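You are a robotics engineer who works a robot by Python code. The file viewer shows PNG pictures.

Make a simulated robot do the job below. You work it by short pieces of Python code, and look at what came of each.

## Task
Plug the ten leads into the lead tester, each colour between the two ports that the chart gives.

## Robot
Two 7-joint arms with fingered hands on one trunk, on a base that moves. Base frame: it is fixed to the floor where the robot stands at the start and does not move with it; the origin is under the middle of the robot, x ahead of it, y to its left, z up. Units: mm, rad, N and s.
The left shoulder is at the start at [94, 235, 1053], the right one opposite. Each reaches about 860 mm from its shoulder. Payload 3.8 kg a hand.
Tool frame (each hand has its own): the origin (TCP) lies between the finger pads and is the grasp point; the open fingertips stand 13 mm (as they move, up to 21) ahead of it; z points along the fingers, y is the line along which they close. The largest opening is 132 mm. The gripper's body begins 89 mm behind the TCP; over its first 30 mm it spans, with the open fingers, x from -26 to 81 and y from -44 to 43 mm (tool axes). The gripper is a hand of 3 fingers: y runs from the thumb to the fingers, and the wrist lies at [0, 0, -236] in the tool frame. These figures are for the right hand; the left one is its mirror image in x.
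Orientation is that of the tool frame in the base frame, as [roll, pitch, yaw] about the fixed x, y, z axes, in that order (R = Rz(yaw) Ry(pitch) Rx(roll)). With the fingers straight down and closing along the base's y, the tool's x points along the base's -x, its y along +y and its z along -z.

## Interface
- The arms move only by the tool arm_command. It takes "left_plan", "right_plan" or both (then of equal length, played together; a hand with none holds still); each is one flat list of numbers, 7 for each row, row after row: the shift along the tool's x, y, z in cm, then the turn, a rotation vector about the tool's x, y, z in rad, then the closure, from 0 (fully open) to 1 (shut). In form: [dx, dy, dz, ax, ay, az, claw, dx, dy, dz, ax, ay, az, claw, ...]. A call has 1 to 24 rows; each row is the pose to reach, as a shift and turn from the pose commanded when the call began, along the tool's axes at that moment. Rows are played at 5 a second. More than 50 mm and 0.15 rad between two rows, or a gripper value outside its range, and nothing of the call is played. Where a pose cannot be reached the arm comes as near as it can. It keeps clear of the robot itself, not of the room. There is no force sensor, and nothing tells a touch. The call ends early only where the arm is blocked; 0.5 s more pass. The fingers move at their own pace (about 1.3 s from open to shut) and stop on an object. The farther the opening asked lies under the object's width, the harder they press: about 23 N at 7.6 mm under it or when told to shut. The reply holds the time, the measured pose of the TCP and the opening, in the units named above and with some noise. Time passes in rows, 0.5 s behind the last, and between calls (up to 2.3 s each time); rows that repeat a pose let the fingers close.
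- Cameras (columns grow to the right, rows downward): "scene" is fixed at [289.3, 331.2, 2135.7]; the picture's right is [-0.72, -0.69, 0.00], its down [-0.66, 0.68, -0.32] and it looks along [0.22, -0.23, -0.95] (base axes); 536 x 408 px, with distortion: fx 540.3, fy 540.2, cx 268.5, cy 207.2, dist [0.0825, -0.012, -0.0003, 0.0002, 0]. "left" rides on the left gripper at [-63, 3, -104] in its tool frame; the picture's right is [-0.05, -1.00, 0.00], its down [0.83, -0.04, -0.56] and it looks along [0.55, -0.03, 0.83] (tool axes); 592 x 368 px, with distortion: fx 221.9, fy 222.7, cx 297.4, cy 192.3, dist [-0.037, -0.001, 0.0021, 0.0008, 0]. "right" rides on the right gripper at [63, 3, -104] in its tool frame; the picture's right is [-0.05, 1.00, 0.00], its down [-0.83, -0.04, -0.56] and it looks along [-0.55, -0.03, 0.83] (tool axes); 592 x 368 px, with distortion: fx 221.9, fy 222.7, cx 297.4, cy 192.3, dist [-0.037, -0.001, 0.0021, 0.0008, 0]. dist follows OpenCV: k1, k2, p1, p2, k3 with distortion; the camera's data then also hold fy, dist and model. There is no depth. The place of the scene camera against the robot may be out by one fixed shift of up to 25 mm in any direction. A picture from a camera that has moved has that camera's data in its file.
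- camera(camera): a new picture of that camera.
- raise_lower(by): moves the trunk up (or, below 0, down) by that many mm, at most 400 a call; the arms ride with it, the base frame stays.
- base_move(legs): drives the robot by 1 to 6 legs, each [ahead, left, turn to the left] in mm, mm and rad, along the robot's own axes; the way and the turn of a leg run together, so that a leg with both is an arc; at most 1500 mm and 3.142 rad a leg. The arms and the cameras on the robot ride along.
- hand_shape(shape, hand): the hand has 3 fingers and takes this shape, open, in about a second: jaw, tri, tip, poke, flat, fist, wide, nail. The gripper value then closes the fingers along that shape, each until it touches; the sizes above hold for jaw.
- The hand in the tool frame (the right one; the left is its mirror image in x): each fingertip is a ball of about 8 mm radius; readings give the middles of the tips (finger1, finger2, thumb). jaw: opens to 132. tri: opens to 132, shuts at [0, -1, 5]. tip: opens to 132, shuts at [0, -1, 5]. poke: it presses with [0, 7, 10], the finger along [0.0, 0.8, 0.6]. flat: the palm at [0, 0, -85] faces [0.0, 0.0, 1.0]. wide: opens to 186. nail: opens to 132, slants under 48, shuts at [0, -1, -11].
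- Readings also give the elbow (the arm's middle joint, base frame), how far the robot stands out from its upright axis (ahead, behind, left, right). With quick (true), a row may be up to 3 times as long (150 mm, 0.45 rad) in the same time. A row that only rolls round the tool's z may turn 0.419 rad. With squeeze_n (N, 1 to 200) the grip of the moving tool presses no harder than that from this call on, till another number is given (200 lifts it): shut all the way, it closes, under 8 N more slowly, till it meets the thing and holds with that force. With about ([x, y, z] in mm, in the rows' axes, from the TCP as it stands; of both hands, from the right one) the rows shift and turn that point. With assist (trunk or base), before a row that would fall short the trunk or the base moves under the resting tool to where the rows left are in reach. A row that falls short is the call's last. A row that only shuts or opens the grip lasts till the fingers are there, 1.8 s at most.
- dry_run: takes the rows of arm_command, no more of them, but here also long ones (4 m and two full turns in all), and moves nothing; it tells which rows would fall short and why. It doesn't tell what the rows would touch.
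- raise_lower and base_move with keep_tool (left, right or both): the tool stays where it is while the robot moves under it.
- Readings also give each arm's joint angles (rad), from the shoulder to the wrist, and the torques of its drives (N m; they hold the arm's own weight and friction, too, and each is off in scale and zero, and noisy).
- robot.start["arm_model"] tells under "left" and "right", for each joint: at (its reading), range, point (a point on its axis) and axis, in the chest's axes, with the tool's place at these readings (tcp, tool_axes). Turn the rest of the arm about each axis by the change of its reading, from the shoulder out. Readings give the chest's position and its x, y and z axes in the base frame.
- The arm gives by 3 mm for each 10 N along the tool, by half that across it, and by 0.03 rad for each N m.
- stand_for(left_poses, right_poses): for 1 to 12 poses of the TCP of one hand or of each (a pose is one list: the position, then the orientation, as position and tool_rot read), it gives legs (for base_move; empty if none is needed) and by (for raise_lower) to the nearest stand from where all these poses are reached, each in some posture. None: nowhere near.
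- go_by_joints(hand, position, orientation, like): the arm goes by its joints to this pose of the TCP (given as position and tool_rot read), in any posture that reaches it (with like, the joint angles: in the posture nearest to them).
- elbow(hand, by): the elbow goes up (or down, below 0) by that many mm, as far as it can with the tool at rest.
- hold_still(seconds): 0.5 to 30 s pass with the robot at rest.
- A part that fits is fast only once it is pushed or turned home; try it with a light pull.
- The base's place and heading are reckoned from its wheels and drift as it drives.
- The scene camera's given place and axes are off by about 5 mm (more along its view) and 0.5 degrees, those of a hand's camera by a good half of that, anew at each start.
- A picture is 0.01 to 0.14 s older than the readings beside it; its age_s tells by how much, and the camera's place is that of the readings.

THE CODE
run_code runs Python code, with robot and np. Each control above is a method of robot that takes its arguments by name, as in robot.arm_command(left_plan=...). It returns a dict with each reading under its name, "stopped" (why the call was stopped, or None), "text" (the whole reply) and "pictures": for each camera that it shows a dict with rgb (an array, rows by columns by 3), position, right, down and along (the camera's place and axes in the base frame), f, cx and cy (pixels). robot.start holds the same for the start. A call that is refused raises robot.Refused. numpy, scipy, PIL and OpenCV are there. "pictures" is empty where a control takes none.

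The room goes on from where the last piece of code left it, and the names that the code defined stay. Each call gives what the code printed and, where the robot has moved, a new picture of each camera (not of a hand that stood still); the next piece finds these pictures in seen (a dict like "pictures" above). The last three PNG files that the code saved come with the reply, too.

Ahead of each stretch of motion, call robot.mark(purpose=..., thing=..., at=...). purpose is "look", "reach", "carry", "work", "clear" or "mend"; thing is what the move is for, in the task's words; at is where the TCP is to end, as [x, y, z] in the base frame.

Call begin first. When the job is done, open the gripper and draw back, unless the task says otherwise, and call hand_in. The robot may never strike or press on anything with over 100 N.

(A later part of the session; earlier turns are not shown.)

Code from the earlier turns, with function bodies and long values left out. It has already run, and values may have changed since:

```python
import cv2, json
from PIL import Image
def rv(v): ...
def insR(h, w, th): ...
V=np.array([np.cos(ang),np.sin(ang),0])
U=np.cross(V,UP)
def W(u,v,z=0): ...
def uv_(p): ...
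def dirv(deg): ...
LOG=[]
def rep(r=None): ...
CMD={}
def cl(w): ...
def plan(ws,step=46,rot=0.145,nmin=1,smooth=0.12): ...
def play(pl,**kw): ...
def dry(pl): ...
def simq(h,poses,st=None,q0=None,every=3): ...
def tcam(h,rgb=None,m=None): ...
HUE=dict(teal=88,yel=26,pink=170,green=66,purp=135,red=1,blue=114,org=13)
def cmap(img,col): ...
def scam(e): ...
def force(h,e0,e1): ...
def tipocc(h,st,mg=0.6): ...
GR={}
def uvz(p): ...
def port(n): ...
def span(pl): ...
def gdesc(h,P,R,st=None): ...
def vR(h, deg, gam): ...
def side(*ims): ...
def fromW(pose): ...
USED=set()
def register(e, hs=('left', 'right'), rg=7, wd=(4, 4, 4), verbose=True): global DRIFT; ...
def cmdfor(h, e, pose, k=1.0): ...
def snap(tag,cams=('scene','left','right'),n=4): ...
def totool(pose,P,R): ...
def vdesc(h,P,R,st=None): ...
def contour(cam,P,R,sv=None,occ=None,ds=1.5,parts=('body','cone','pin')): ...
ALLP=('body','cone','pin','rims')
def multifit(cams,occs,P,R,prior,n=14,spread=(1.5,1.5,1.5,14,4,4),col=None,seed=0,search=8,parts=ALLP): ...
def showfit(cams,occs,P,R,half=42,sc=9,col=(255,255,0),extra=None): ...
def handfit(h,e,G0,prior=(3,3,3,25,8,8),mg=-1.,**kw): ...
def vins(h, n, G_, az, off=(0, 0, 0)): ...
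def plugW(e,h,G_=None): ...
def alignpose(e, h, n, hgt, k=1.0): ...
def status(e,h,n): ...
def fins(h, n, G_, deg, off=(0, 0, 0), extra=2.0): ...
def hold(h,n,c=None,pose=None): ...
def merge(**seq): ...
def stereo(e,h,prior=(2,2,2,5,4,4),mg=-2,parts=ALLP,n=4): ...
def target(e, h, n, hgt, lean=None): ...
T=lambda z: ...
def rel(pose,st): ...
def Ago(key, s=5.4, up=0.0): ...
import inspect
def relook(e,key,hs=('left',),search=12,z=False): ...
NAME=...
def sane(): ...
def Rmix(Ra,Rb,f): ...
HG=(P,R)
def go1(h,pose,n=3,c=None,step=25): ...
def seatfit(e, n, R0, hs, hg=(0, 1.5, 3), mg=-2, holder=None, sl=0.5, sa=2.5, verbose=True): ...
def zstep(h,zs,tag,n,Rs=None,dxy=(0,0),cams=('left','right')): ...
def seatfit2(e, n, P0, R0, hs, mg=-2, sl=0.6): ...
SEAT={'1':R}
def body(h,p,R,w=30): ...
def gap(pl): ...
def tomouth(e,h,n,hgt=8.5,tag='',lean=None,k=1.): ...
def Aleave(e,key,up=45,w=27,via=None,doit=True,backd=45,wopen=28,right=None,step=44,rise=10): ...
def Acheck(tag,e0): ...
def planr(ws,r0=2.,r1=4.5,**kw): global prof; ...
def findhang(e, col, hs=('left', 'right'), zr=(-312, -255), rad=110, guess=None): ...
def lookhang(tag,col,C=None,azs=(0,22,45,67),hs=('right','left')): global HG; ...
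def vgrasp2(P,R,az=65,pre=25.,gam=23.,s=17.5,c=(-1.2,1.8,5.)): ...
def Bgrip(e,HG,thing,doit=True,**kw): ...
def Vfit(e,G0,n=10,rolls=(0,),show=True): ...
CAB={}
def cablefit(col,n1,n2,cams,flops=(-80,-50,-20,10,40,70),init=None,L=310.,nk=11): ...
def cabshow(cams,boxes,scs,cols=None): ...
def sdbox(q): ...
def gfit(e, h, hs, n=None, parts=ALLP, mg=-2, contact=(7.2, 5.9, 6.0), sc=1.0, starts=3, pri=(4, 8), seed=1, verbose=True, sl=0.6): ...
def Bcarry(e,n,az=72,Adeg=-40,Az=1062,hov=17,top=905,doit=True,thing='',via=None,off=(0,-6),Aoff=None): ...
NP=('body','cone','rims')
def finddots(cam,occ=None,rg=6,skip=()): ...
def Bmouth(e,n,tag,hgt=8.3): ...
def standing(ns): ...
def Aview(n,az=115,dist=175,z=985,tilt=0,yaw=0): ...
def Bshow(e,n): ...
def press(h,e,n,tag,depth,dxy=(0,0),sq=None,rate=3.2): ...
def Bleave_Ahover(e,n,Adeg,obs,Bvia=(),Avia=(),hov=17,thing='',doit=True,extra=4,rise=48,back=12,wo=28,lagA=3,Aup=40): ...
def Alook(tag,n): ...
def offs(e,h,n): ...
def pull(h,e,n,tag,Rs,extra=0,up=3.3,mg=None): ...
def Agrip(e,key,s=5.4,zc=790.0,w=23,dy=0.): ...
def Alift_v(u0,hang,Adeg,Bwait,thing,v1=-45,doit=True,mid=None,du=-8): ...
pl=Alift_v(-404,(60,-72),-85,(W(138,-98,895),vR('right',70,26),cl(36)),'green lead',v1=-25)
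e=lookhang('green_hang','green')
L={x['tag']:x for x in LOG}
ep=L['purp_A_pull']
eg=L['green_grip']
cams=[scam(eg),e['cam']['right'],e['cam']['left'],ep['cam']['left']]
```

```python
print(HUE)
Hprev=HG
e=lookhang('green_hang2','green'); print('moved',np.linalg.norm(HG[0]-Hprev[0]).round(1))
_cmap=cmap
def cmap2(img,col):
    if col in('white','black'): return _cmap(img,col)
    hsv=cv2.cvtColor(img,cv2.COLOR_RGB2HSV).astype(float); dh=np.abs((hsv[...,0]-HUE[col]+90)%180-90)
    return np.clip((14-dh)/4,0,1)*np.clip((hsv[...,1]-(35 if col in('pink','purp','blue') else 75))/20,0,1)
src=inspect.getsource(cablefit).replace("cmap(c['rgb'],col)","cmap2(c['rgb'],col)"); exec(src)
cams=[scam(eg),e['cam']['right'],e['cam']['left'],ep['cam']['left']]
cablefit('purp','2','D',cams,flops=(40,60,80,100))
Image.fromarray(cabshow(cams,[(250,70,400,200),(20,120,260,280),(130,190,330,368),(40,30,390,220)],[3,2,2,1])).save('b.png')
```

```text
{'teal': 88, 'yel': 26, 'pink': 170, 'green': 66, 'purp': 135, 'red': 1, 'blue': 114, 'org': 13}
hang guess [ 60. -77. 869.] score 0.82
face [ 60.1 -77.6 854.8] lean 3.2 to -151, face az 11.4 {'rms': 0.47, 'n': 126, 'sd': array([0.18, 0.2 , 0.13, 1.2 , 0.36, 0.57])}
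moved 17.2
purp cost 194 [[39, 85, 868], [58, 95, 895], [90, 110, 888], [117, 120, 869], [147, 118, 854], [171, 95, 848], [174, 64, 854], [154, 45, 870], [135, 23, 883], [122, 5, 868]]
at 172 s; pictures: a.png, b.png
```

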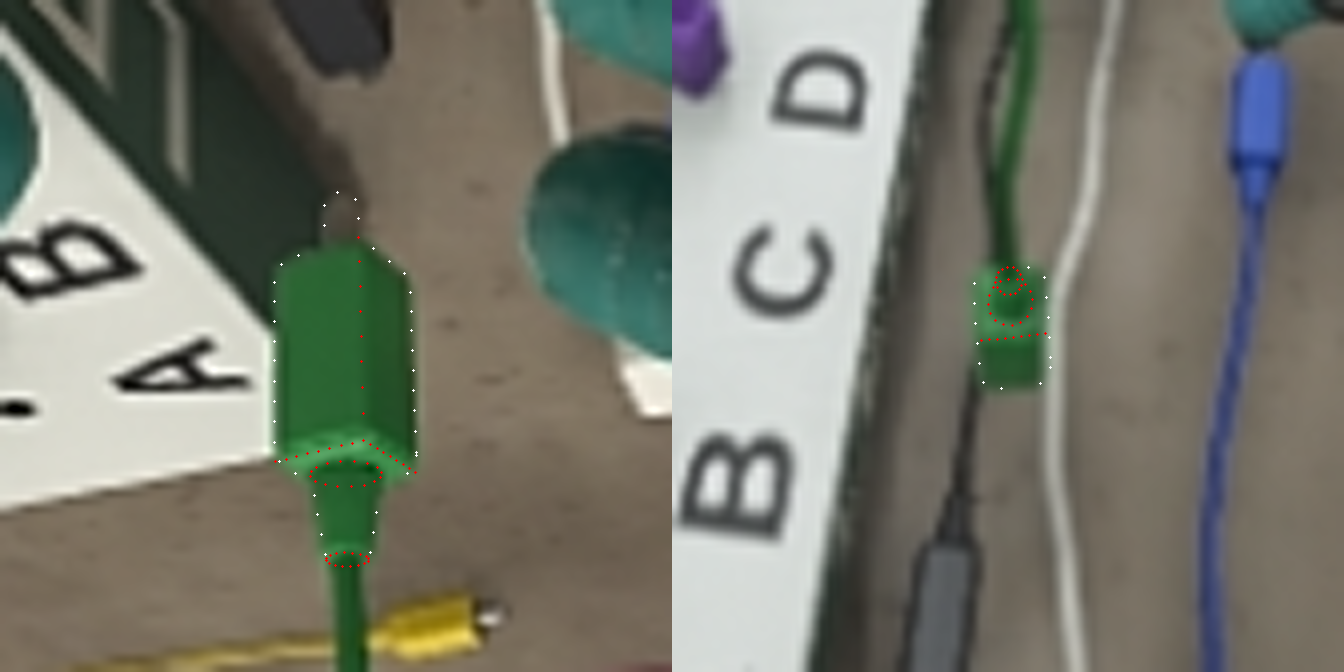

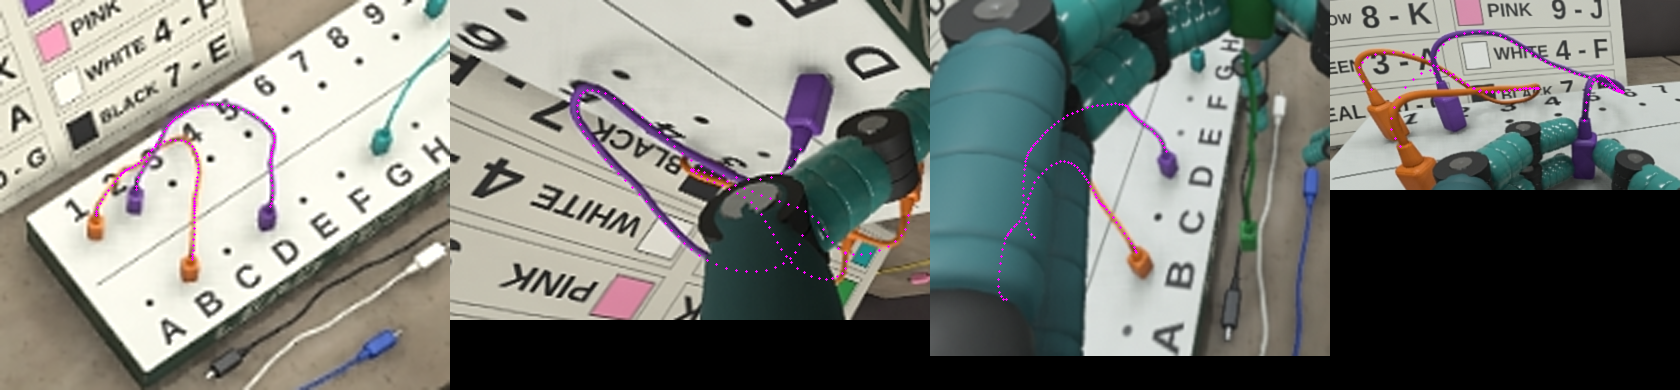

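```python
def Bgrip(e,HG,thing,doit=True,sq=15,**kw):
    pc,Rc=cmdfor('right',e,vgrasp2(*HG,**kw))
    pl=plan({'right':[(pc+Rc@[34,0,-19],Rc,cl(33)),(pc,Rc,cl(24))]},step=26,nmin=4,smooth=.2)
    pl['right']+=[(pc,Rc,cl(22)),(pc,Rc,1.0),(pc,Rc,1.0)]
    print([(x[1].T@(HG[0]-17*HG[1][:,0]-x[0])).round().tolist() for x in pl['right'][:-3]]); simq('right',pl['right'],every=30)
    if doit and dry(pl):
        robot.mark(purpose='reach',thing=thing,at=[float(x) for x in pc])
        return play(pl,squeeze_n=sq)
def trygrip(col,tag,tol=1.5,**kw):
    global e
    Hp=HG; e=lookhang(tag+'_hang',col); mv=np.linalg.norm(HG[0]-Hp[0]); print('moved',mv.round(1))
    if mv>tol: return False
    k=dict(az=72,pre=-25,gam=24,s=18,c=(1.2,1.8,5)); k.update(kw)
    Bgrip(e,HG,NAME[col]+' lead, free plug',**k); rep()
    e=snap(tag+'_B_grip'); register(e,verbose=False); print(e['st']['right_fingertips'])
    im=Vfit(e,totool(e['W']['right'],*HG),rolls=(0,-12,12),n=6); im2=gfit(e,'right',('right','left'),mg=-1); Image.fromarray(im2).save('a.png'); return True
trygrip('green','green')
```

```text
hang guess [ 60. -77. 869.] score 0.82
face [ 60.1 -77.6 854.8] lean 3.3 to -150, face az 11.6 {'rms': 0.47, 'n': 126, 'sd': array([0.18, 0.2 , 0.13, 1.22, 0.36, 0.57])}
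moved 0.0
grasp az 77
[[-59.0, 6.0, 52.0], [-47.0, 4.0, 40.0], [-30.0, 3.0, 26.0], [-10.0, 3.0, 14.0], [2.0, 3.0, 8.0], [6.0, 3.0, 6.0]]
   right 0 [ 1.32  1.37 -1.18  2.28  1.33 -0.98 -1.27] 0.000 [ 519. -182. 1159.]
   right 8 [ 1.43  1.07 -1.22  2.01  1.41 -1.09 -1.38] 0.000 [ 438. -131. 1132.]
dry 9 rows: every row is in reach
right rows 9 err [-1.4 -0.1 -0.3] [ 1.  5. -3.]
left uvz [  15.9  -76.3 1150.5] w 14.0 q [ 1.13  0.41 -0.15  1.67  1.83 -1.36  0.89] elb [-285. -309.  984.]
right uvz [ 57.8 -73.8 878.6] w 6.2 q [ 1.42  1.07 -1.21  2.01  1.41 -1.1  -1.38] elb [ 439. -129. 1131.]
base uv [  89. -538.] hd 15.1 chest [68.5, -101.7, 1154.5] out [561.0, 280.0, 370.0, 506.0]
[[11.9, 10.7, 5.7], [-11.9, 4.5, 3.6], [-0.4, -12.1, 2.8]]
mono gam 18.7 side -3.4 | f1 [-13.4   0.6 -12.4] f2 [-22.6  12.8   7. ] th [-18.7  -6.4  12.2] | tip [11.9 -0.4 29.5] {'rms': 0.64, 'n': 111, 'sd': array([0.72, 0.53, 0.45, 1.61, 0.28, 0.36]), 'score': [0.53, 0.53, 0.33, 0.32], 'tipspread': array([0. , 0.1, 6.8, 9.4])}
gfit ('right', 'left') gam 19.0 side -3.5 | f1 [-13.4  -0.1 -12.7] f2 [-22.8  12.6   6.3] th [-18.8  -6.3  12.1] | tip [11.7 -0.5 29.7] sd [5.8 6.1 5.6] score [0.56, 0.56, 0.56] spread [0.  0.1 0.2]
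at 175 s; pictures: scene, right, a.png
```

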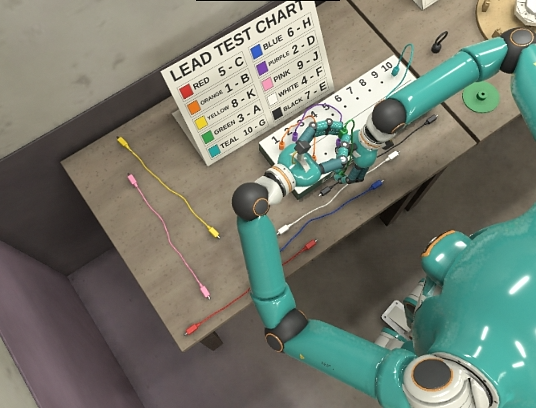

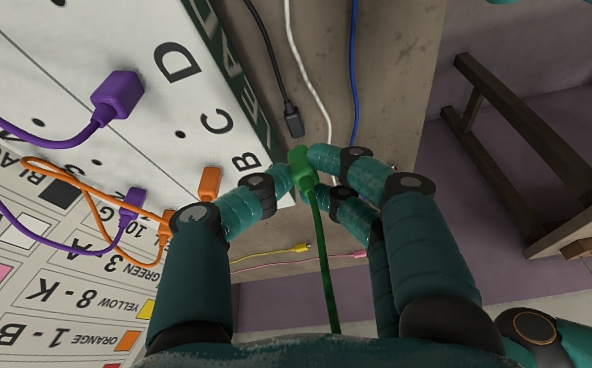

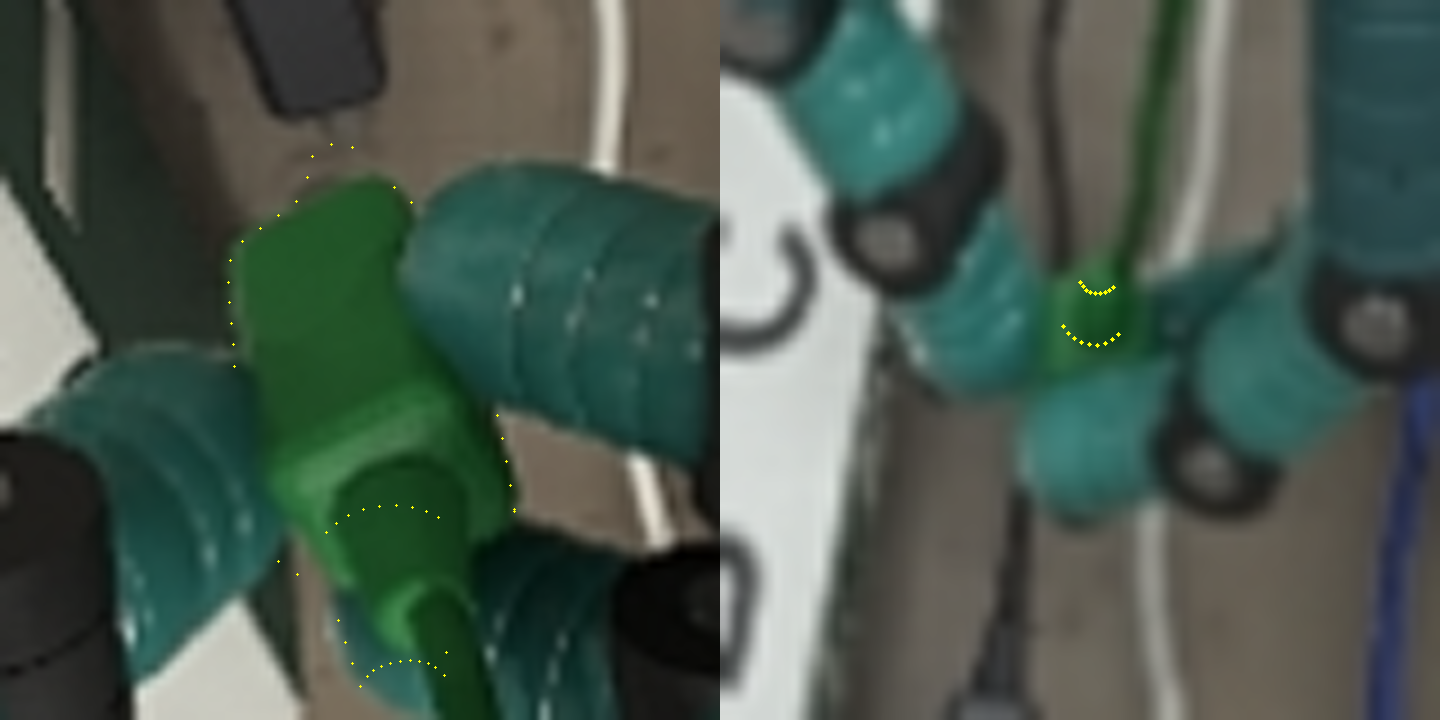

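```python
def Vfit(e,G0,n=5,rolls=(0,),gams=(0,-8,-16,-22),mg=-1.5,parts=ALLP):
    out=[]; cam=tcam('right',e['right']['rgb']); occ=[(c,r+mg) for c,r in tipocc('right',e['st'])]; c0=G0[0]-18*G0[1][:,0]
    for rl in rolls:
      for g in gams:
        R0_=rv([0,np.radians(g),0])@G0[1]@rv([np.radians(rl),0,0])
        P,R,inf=multifit([cam],[occ],c0+18*R0_[:,0],R0_,np.array((4,4,4,20,12,12.)),n=n,spread=(1.3,1.3,1.3,7,4,4),parts=parts); out.append((inf['score'][0],P,R,inf))
    out.sort(key=lambda o:-o[0]); s,P,R,inf=out[0]; print('mono',vdesc('right',P,R,e['st']),[o[0] for o in out[:5]]); GR['right']=(P,R)
    return showfit([cam],[occ],P,R)
im=Vfit(e,totool(e['W']['right'],*HG),rolls=(0,-12)); im2=gfit(e,'right',('right',),mg=-1); Image.fromarray(side(im,im2)).save('a.png')
```

```text
mono gam 8.7 side -6.7 | f1 [-16.4  -3.8 -11.7] f2 [-21.3  15.    3.5] th [-18.4  -1.8  14.2] | tip [ 7.8 -1.7 31.6] [0.77, 0.67, 0.65, 0.58, 0.57]
gfit ('right',) gam 10.0 side -6.7 | f1 [-18.5  -4.7 -12.5] f2 [-24.   13.2   3.7] th [-20.8  -4.2  13.5] | tip [ 7.1 -1.8 34. ] sd [5.6 6.3 6.6] score [0.75, 0.74, 0.51] spread [0.  0.  1.1]
at 175 s; pictures: a.png
```

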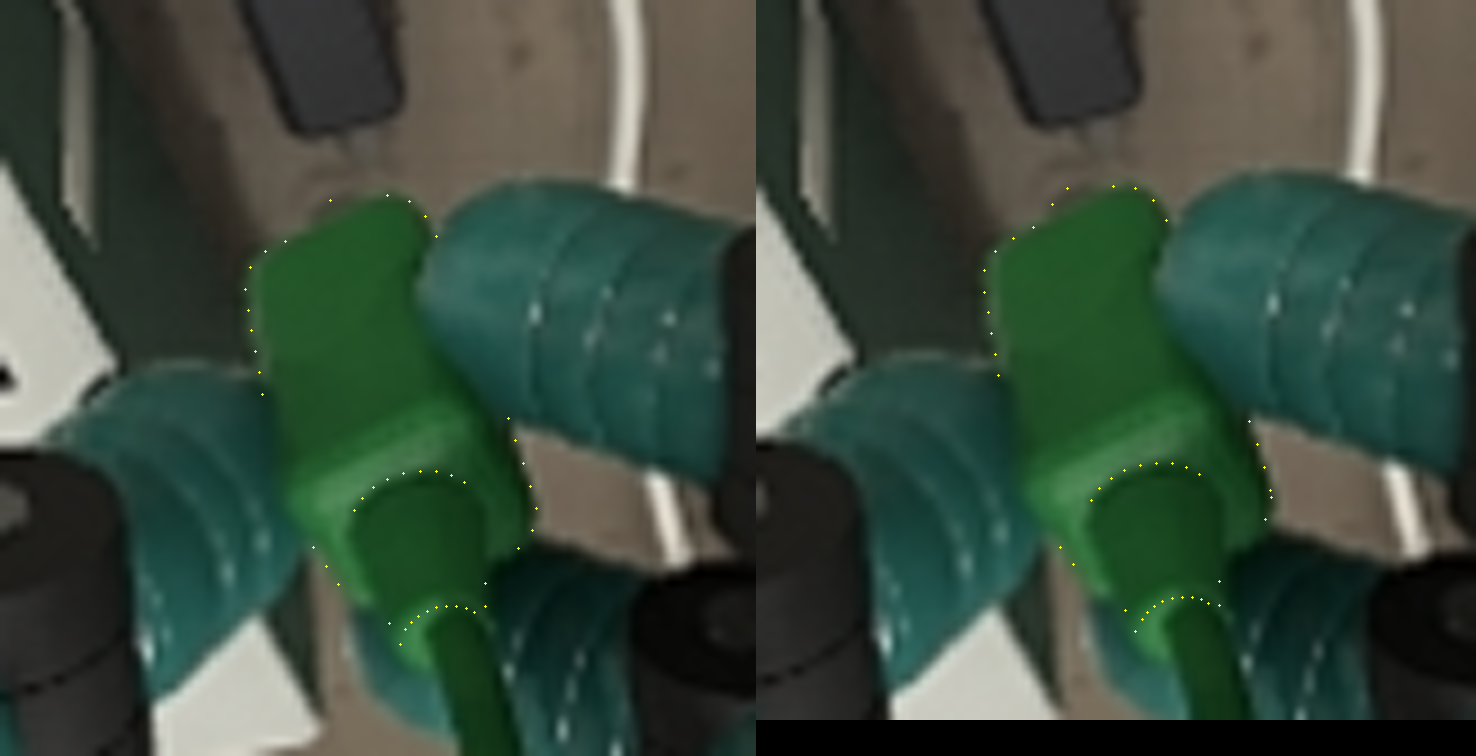

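```python
def Bcarry(e,n,az=72,hov=18,top=910,doit=True,thing='',via=None,off=(0,-3),view={},Bvia=None,Amid=None):
    Bh=cmdfor('right',e,vins('right',n,GR['right'],az,(0,0,hov)))
    kw=dict(az=120,dist=185,z=925,tilt=9,yaw=14); kw.update(view); Ah=fromW(Aview(n,**kw))
    p0,R0_=CMD['right']; zt=top+33; a0,Ra=CMD['left']
    w1=p0*.8+Bh[0]*.2 if via is None else via.copy(); w1[2]=zt-8; w2=Bh[0]+off[0]*U+off[1]*V; w2[2]=zt+4
    wb=[(w1,Rmix(R0_,Bh[1],.3)),(w2,Bh[1])]+([] if Bvia is None else [(Bh[0]+q[0]*U+q[1]*V+[0,0,q[2]],Bh[1]) for q in Bvia])+[(Bh[0]+[0,0,6],Bh[1]),Bh]
    am=a0*.35+Ah[0]*.65+[0,0,45] if Amid is None else Amid
    pl=planr({'left':[(am,Rmix(Ra,Ah[1],.6)),Ah],'right':wb},r1=3.2,step=34,smooth=.08)
    print('span',span(pl),'gap',gap(pl).min()); simq('left',pl['left'],every=6); simq('right',pl['right'],every=6)
    print([uvz(x[0]+x[1]@(GR['right'][0]+9.8*GR['right'][1][:,0])).round().astype(int).tolist() for x in pl['right']])
    if dry(pl) and doit:
        robot.mark(purpose='carry',thing=thing,at=[float(x) for x in Bh[0]])
        play(pl); rep()
    return pl
def Blook(tag,n,starts=5,parts=ALLP,mg=-1):
    e=snap(tag,('left','right'),n=6); register(e); print(e['st']['right_fingertips']); status(e,'right',n)
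    gfit(e,'right',('right','left'),parts=parts,mg=mg,starts=starts,sc=1.3); status(e,'right',n); Bshow(e,n); return e
pl=Bcarry(e,'3',thing='green lead to port 3',off=(-2,-2))
e=Blook('green_B_hover','3'); e0=e
```

```text
span [270. 235. 193. 175. 169. 167. 173. 179. 184. 186. 187.] gap 68.0
   left 0 [ 1.12  0.42 -0.14  1.67  1.82 -1.34  0.89] 0.000 [-286. -314.  981.]
   left 6 [ 0.72  0.42 -0.14  1.8   1.46 -1.01  0.83] 0.000 [-294. -417.  896.]
   left 10 [ 0.6   0.36 -0.15  1.74  1.36 -0.86  0.72] 0.000 [-274. -452.  870.]
   right 0 [ 1.44  1.07 -1.21  1.99  1.43 -1.12 -1.39] 0.000 [ 437. -131. 1134.]
   right 6 [ 1.67  0.84 -1.2   1.16  1.72 -1.46 -1.91] 0.000 [ 346. -104. 1166.]
   right 10 [ 1.58  0.78 -1.24  1.09  1.68 -1.36 -1.97] 0.000 [ 338. -105. 1131.]
[[52, -67, 851], [55, -55, 872], [58, -38, 897], [62, -9, 903], [67, 22, 906], [71, 53, 909], [75, 81, 909], [77, 87, 883], [78, 88, 858], [78, 88, 843], [78, 88, 838]]
dry 11 rows: every row is in reach
left rows 11 err [ 0.1 -0.6 -0.2] [ 2. -1.  6.]
right rows 11 err [-1.1  0.5  0.2] [-3. -1.  2.]
left uvz [-80.8  -6.1 924.8] w 13.8 q [ 0.59  0.34 -0.14  1.74  1.35 -0.87  0.72] elb [-268. -453.  868.]
right uvz [ 77.3  89.3 872.5] w 4.0 q [ 1.58  0.78 -1.25  1.1   1.68 -1.36 -1.97] elb [ 340. -103. 1130.]
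base uv [  89. -538.] hd 15.1 chest [68.4, -101.7, 1154.6] out [661.0, 280.0, 393.0, 420.0]
drift [-1.34 -2.04 -3.11]
  left ['3', '4', '5', '7', '8', '9', 'C', 'F', 'J', 'K'] corr [-0.3 -0.  -0.1 -1.7 -0.5 -1.1] res [0.1 0.1 0.1 0.1 0.1 0.1 0.1 0.1 0.1 0. ]
  right ['3', '4', 'C'] corr [ 0.4 -0.  -1.1 -0.2 -1.6  0.2] res [0.1 0.1 0.2]
[[11.3, 11.9, 5.9], [-11.0, 3.9, 3.9], [0.2, -11.3, 4.3]]
port 3 face u,v,z [-0.5  0.9 16.8] tip [-0.5  1.   7. ] lean 0.5
gfit ('right', 'left') gam 6.6 side -6.5 | f1 [-18.7  -3.3 -12.6] f2 [-22.3  12.7   4.6] th [-18.9  -3.7  13.2] | tip [ 6.  -1.1 33.9] sd [5.7 5.9 6.3] score [0.83, 0.83, 0.83, 0.83, 0.53] spread [0. 0. 0. 0. 1.]
port 3 face u,v,z [-1.2  0.5 17.3] tip [-1.7  0.7  7.5] lean 3.4
at 179 s; pictures: scene, right, left, a.png
```

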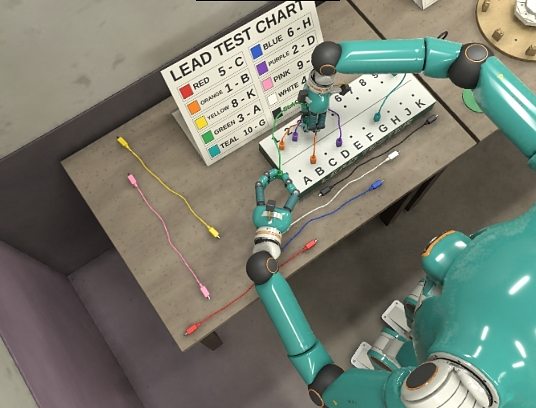

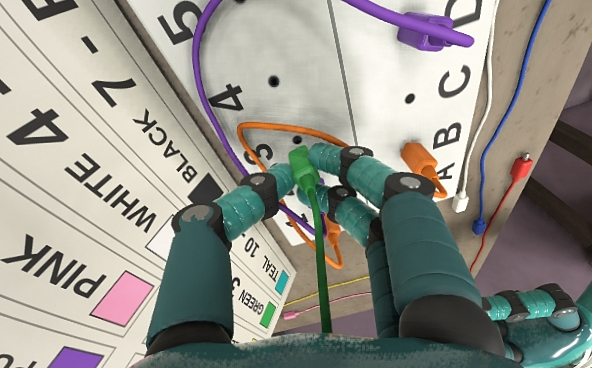

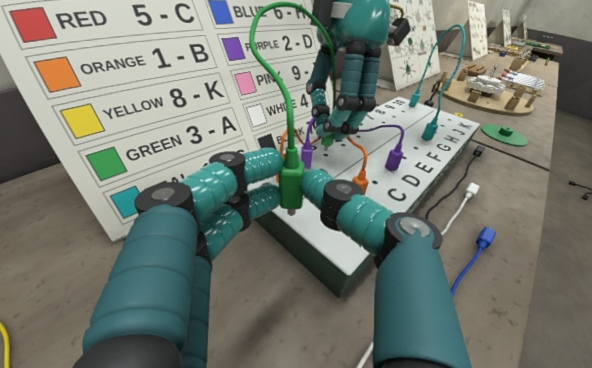

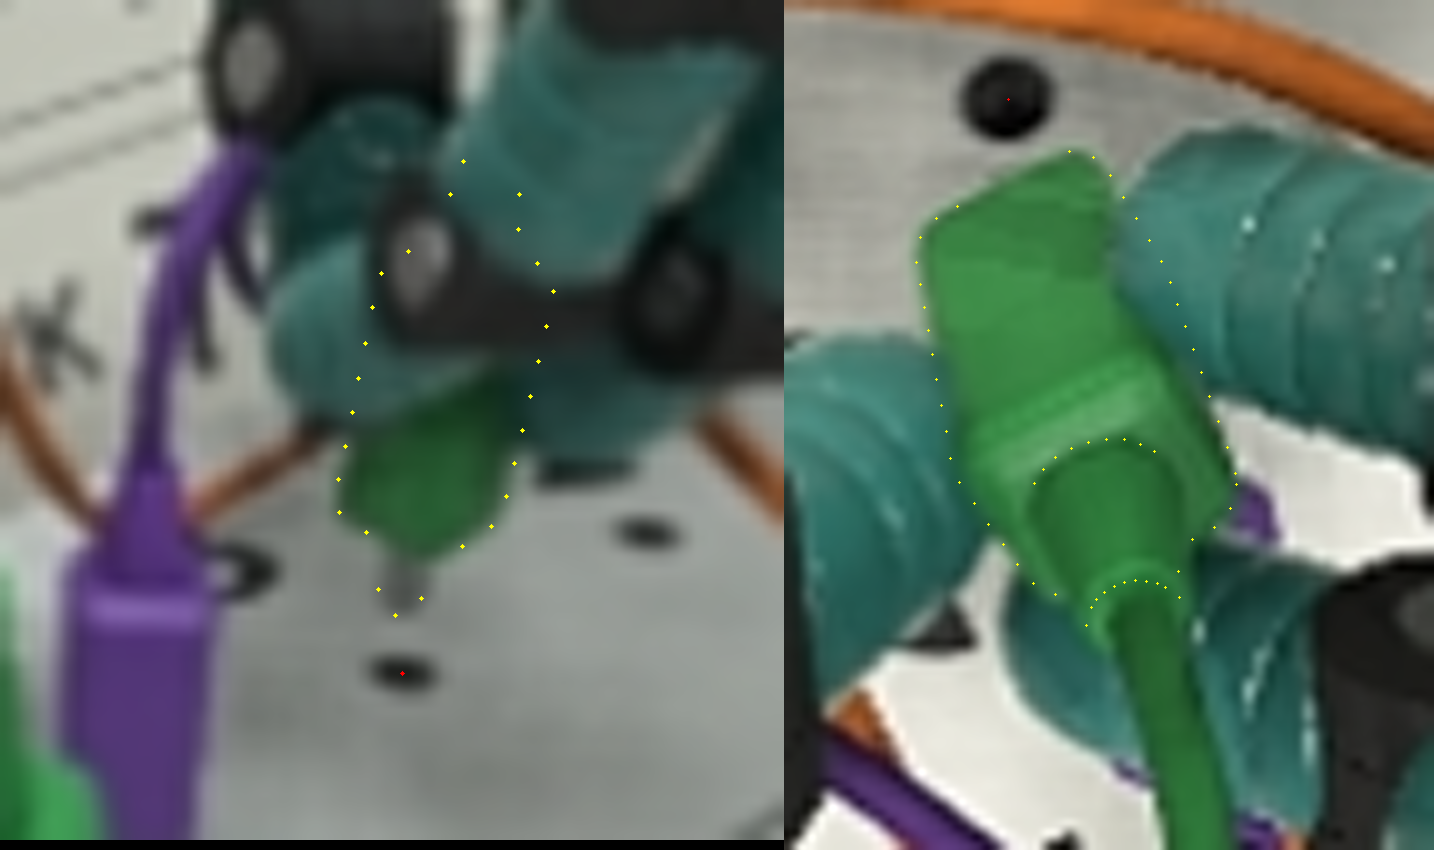

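```python
def Balign(e,n,tag,hgt=12.2,k=1.,comp=(0,0)):
    t=alignpose(e,'right',n,hgt,k); t1=alignpose(e,'right',n,hgt+2.5,k); d=comp[0]*U+comp[1]*V
    play({'right':[(t1[0]+d,t1[1],1.),(t[0]+d,t[1],1.)]}); return Blook(tag,n,starts=3)
def Bpress(e,n,tag,over=6.5,sq=None):
    global e0
    o,hg=offs(e,'right',n); e0=e; Rs=plugW(e,'right')[1]
    e=press('right',e,n,tag,hg+over,(-o[0]*.8,-o[1]*.8+.4),sq=sq)
    P,R,im=seatfit(e,n,Rs,('right','left'),hg=(0,2,4,7),mg=-1); GR['right']=totool(e['W']['right'],P,R); Bshow(e,n); e['hgt']=P[2]-port(n)[2]; SEAT[n]=R; return e
e=Balign(e,'3','green_B_al'); o,hg=offs(e,'right','3')
if np.hypot(o[0],o[1])<1.0: e=Bpress(e,'3','green_B_press')
```

```text
right rows 2 err [-1.6  1.8 -1.4] [ 3. -0.  4.]
drift [-1.43 -2.11 -4.38]
  left ['3', '6', '8', '9', 'C', 'F', 'J', 'K'] corr [-0.4  0.5 -0.3 -1.8  1.7 -1.2] res [0.3 1.6 0.2 0.1 0.1 0.1 0.1 0.1]
  right ['4', 'C'] corr [ 0.4 -0.5 -0.1 -0.2 -0.2  0.2] res [0. 0.]
[[11.3, 11.9, 5.9], [-11.0, 3.9, 3.9], [0.2, -11.3, 4.3]]
port 3 face u,v,z [-0.8 -0.9 12. ] tip [-0.8 -0.9  2.2] lean 0.4
gfit ('right', 'left') gam 6.5 side -6.7 | f1 [-18.7  -3.3 -12.6] f2 [-22.2  12.8   4.6] th [-18.8  -3.7  13.2] | tip [ 6.  -1.2 33.8] sd [5.7 5.9 6.3] score [0.78, 0.78, 0.76] spread [0.  0.1 0.2]
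port 3 face u,v,z [-0.8 -0.8 12. ] tip [-0.8 -0.8  2.2] lean 0.4
at 180 s; pictures: scene, right, a.png
```

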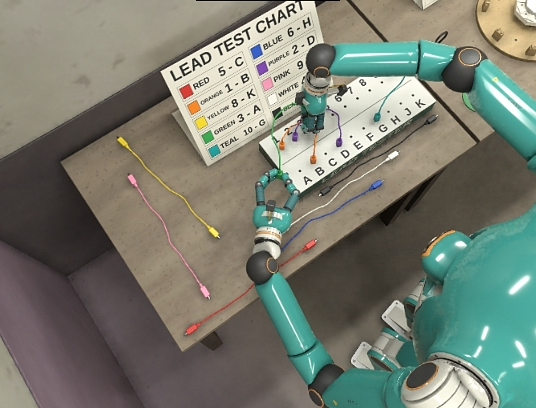

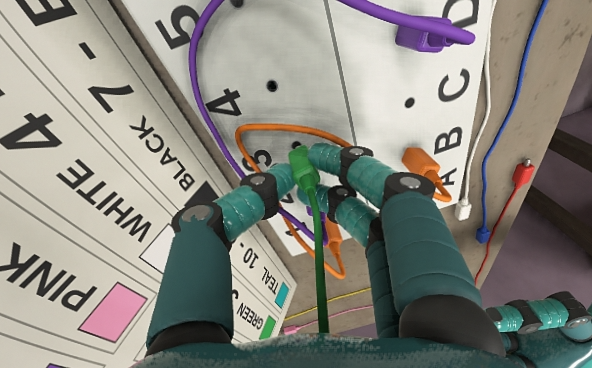

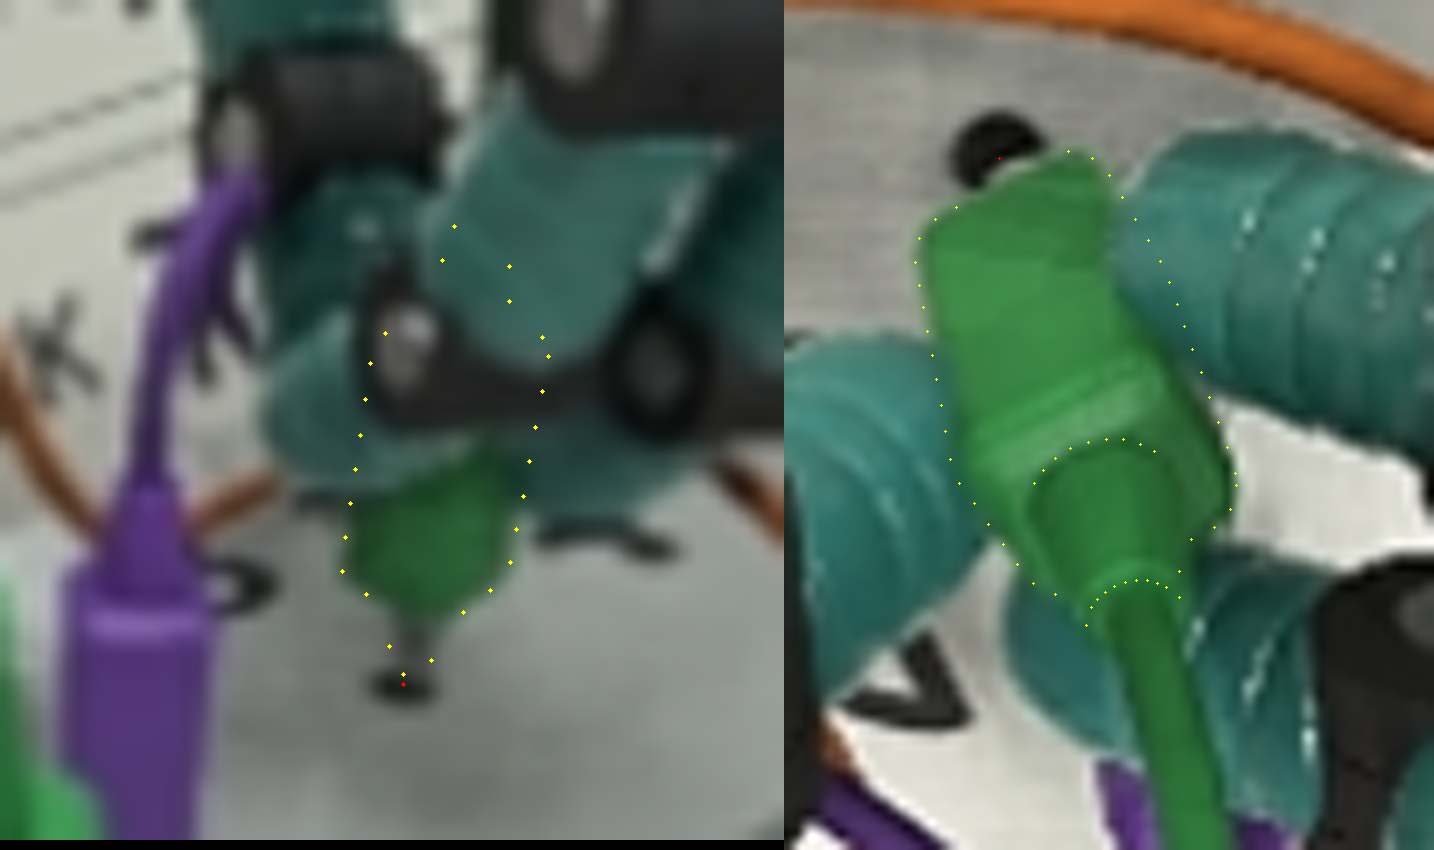

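```python
def Bin(e,n,tag,lag=(.4,.6)):
    o,hg=offs(e,'right',n); p0,Rc=CMD['right']; d=(-o[0]+lag[0])*U+(-o[1]+lag[1])*V
    play({'right':[(p0+d-[0,0,max(0,o[2]-1.5)],Rc,1.),(p0+d-[0,0,o[2]+3.3],Rc,1.)]})
    e1=snap(tag,('left','right'),n=6); register(e1,verbose=False); print('force',force('right',e,e1).round(1)); status(e1,'right',n)
    gfit(e1,'right',('right','left'),parts=NP,mg=-1,starts=3,sc=1.3,pri=(2,5)); status(e1,'right',n); Bshow(e1,n); return e1
ea=e; e=Bin(e,'3','green_B_in'); o,hg=offs(e,'right','3')
if o[2]<-1.2:
    e0=ea; Rs=plugW(e,'right')[1]
    e=press('right',e,'3','green_B_press',hg+6.5,(-o[0]*.5,-o[1]*.5))
    P,R,im=seatfit(e,'3',Rs,('right','left'),hg=(0,2,4,7),mg=-1); GR['right']=totool(e['W']['right'],P,R); Bshow(e,'3')
```

```text
right rows 2 err [-1.6  1.4  1.5] [4. 0. 2.]
force [-2.1 -1.3  2.8]
port 3 face u,v,z [1.  1.4 7.9] tip [ 0.9  1.4 -1.9] lean 0.4
gfit ('right', 'left') gam 5.2 side -4.4 | f1 [-18.4  -3.8 -12.3] f2 [-22.1  13.6   4.7] th [-19.2  -3.6  13.4] | tip [ 5.2  0.2 34. ] sd [5.4 6.7 6.5] score [0.85, 0.85, 0.83] spread [0. 0. 0.]
port 3 face u,v,z [0.2 0.6 8. ] tip [-0.2  0.3 -1.8] lean 2.9
right rows 5 err [-0.7  1.6  4.7] [-2.  1.  4.]
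green_B_press cmd z 847.1 z 852.6 force [-2.  -0.9  8.4] [[11.3, 11.9, 5.9], [-11.9, 2.6, 2.8], [0.4, -9.0, 2.7]]
port 3 face u,v,z [-0.2  0.3 -1.7] tip [ -0.6  -0.  -11.5] lean 2.7
seat 3 ('right', 'left') height -0.2 +-0.6 others [np.float64(-0.2), np.float64(-0.2), np.float64(6.5)] play [0.1 0.1] lean [ 1.6 -0.4] roll -2.9
at 182 s; pictures: scene, right, a.png
```

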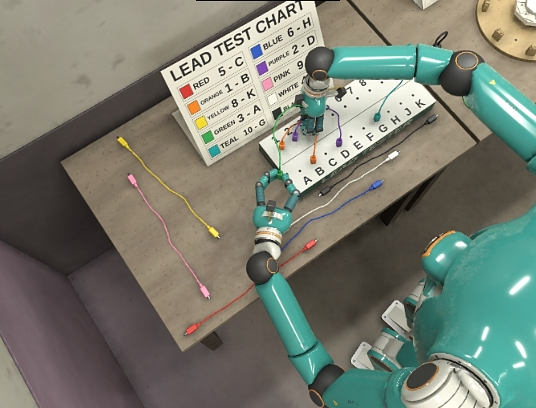

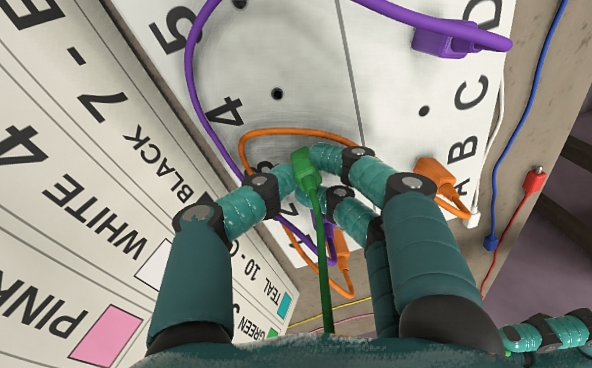

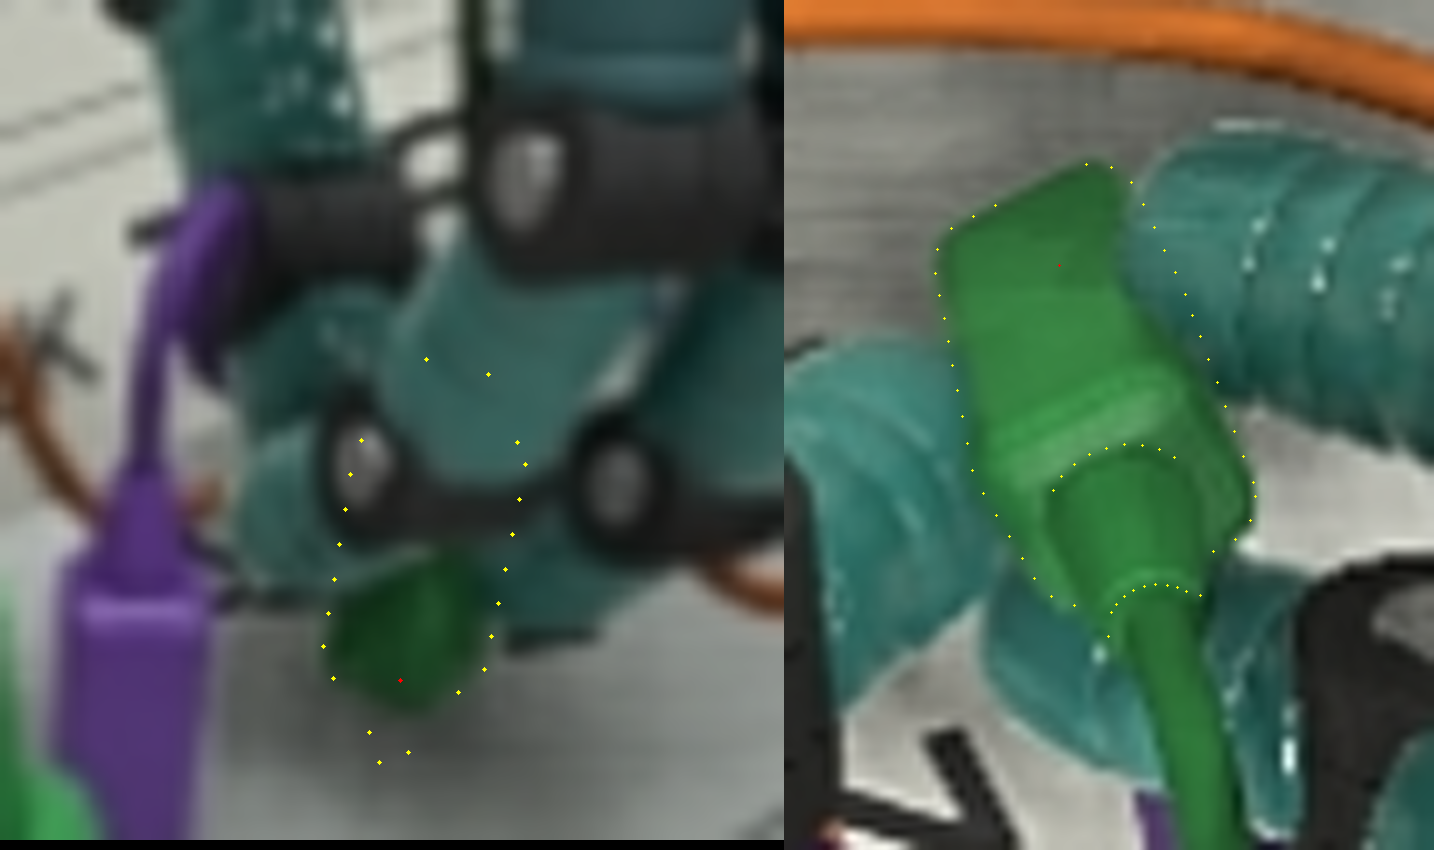

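```python
e=pull('right',e,'3','green_B_pull',R,extra=1.5,up=3.6,mg=-1)
if e['hgt']<.8:
    USED.add('3')
    GR['left'],im=handfit('left',e,GR['left'],mg=-2,prior=(2,2,2,6,4,4),spread=(1,1,1,3,2,2),n=6); print(gdesc('left',*GR['left'],e['st']))
    pl=Bleave_Ahover(e,'A',-22,(W(135,-72,918),vR('right',61,30)),Bvia=[W(125,30,940)],Avia=[],thing='green lead to port A',rise=58,back=10,lagA=3,Aup=35,doit=False)
```

```text
right rows 3 err [-1.4  1.2 -2.2] [-4.  4.  3.]
green_B_pull cmd z 856.2 z 854.0 force [-2.6  0.7 -3.6] w 3.9
port 3 face u,v,z [0.7 0.6 1.2] tip [ 0.5  0.6 -8.5] lean 1.5
seat 3 ('right', 'left') height 0.1 +-0.6 others [np.float64(0.1)] play [0.3 0.1] lean [ 2.2 -0.4] roll 0.1
left gam -85.0 side -1.9 | f1 [-30.2 -11.3   1.3] f2 [ -5.7 -12.4   2.4] th [-17.4  13.9   4.1] | tip [27.4  1.1  8.4] {'rms': 0.61, 'n': 135, 'sd': array([0.51, 0.07, 0.65, 0.55, 0.36, 0.1 ]), 'score': [0.73, 0.73, 0.72, 0.71], 'tipspread': array([0. , 0. , 0.3, 0.3])}
tilt 5.0 yaw 1.9 roll 1.6 | f1 [-30.2 -11.3   1.3] f2 [ -5.7 -12.4   2.4] th [-17.4  13.9   4.1] | tip [27.4  1.1  8.4]
gap [122. 122. 122. 125. 129. 130. 123.  97.  72.  80.  85.]
   left 0 [ 0.59  0.35 -0.14  1.74  1.36 -0.87  0.72] 0.000 [-271. -452.  869.]
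   left 6 [ 0.53  0.26 -0.21  1.83  1.05 -0.76  0.91] 0.000 [-242. -466.  853.]
   left 10 [ 0.37 -0.05 -0.3   1.8   0.44 -0.55  1.09] 0.000 [-134. -504.  832.]
   right 0 [ 1.58  0.72 -1.26  1.    1.67 -1.39 -1.99] 0.000 [ 319. -103. 1124.]
   right 6 [ 1.51  1.19 -1.16  1.75  1.64 -1.22 -1.58] 0.000 [ 459. -140. 1169.]
   right 10 [ 1.33  1.42 -1.15  2.31  1.26 -0.94 -1.07] 0.000 [ 527. -189. 1171.]
A [[-75, -6, 923], [-57, -4, 917], [-32, -2, 909], [-8, 1, 899], [-6, 1, 875], [-6, 1, 866]]
B [[80, 91, 863], [85, 90, 889], [94, 79, 916], [111, 53, 929], [124, 25, 938], [129, -9, 932], [132, -44, 924], [134, -65, 920], [135, -72, 918]]
dry 11 rows: every row is in reach
at 183 s; pictures: scene, a.png
```

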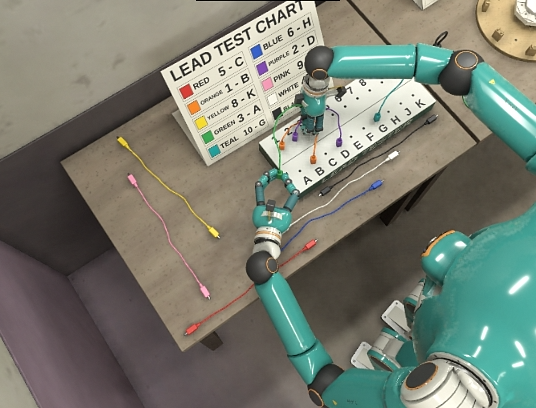

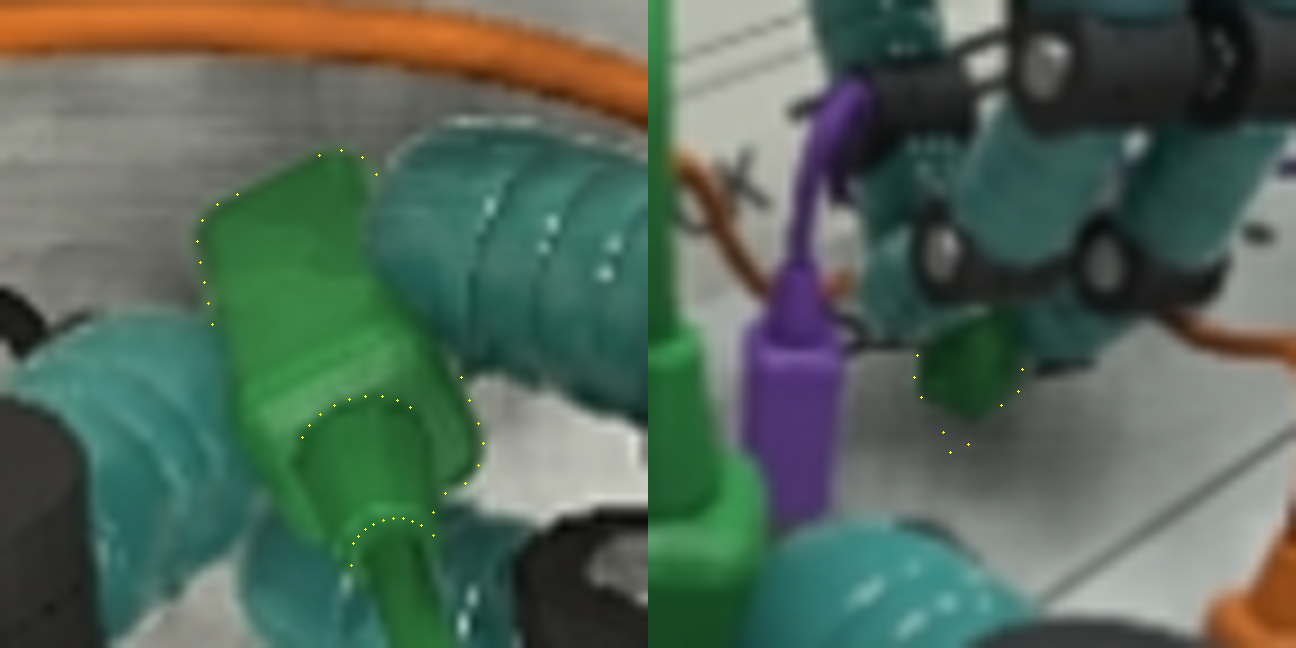

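```python
robot.mark(purpose='carry',thing='green lead to port A',at=[float(x) for x in pl['left'][-1][0]])
play(pl,squeeze_n=15); rep()
e=Alook('green_A_hover','A'); e0=e
```

```text
right rows 11 err [-2.2 -0.8 -1.2] [1. 4. 6.]
left rows 11 err [-0.   0.   0.6] [ 2. -0. -3.]
left uvz [ -6.1   0.9 866.2] w 13.4 q [ 0.36 -0.08 -0.28  1.79  0.46 -0.56  1.04] elb [-125. -505.  832.]
right uvz [136.2 -74.  916.8] w 35.3 q [ 1.32  1.42 -1.15  2.31  1.26 -0.94 -1.08] elb [ 527. -189. 1171.]
base uv [  89. -538.] hd 15.1 chest [68.5, -100.6, 1157.3] out [569.0, 280.0, 307.0, 580.0]
drift [-1.54 -1.92 -1.58]
  left ['4', '5', '6', '8', '9', 'A', 'C', 'E', 'F', 'J', 'K'] corr [ 0.1 -0.4  0.  -0.1 -1.4  0.8] res [0.1 0.2 0.1 0.1 0.  0.1 0.  0.  0.1 0.  0.2]
  right ['4', '6', '7', 'A', 'C', 'E', 'F'] corr [-0.1  0.4  0.7 -0.6  0.3  0.7] res [0.1 0.  0.1 0.1 0.1 0.1 0. ]
left gam -87.5 side -2.9 | f1 [-31.  -11.3   1.7] f2 [ -7.2 -12.4   3.4] th [-18.3  14.1   5.3] | tip [28.7  0.7  8.6] {'rms': 0.65, 'n': 145, 'sd': array([0.46, 0.06, 0.63, 0.56, 0.41, 0.11]), 'score': [0.68, 0.68, 0.68, 0.68], 'tipspread': array([0. , 0. , 0. , 0.1])}
port A face u,v,z [ 1.9  0.2 15. ] tip [ 1.6 -0.9  5.2] lean 6.5
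{'rms': 0.67, 'n': 201, 'sd': array([0.12, 0.05, 0.15, 0.44, 0.22, 0.11]), 'score': [0.69, 0.69, 0.68, 0.68], 'tipspread': array([0., 0., 0., 0.])}
port A face u,v,z [ 1.9  0.3 14.9] tip [ 1.7 -0.8  5.1] lean 6.5
tilt 2.5 yaw 2.9 roll 2.4 | f1 [-31.1 -11.3   1.8] f2 [ -7.3 -12.3   3.6] th [-18.4  14.2   5.4] | tip [28.8  0.7  8.8]
at 187 s; pictures: scene, right, left, a.png
```

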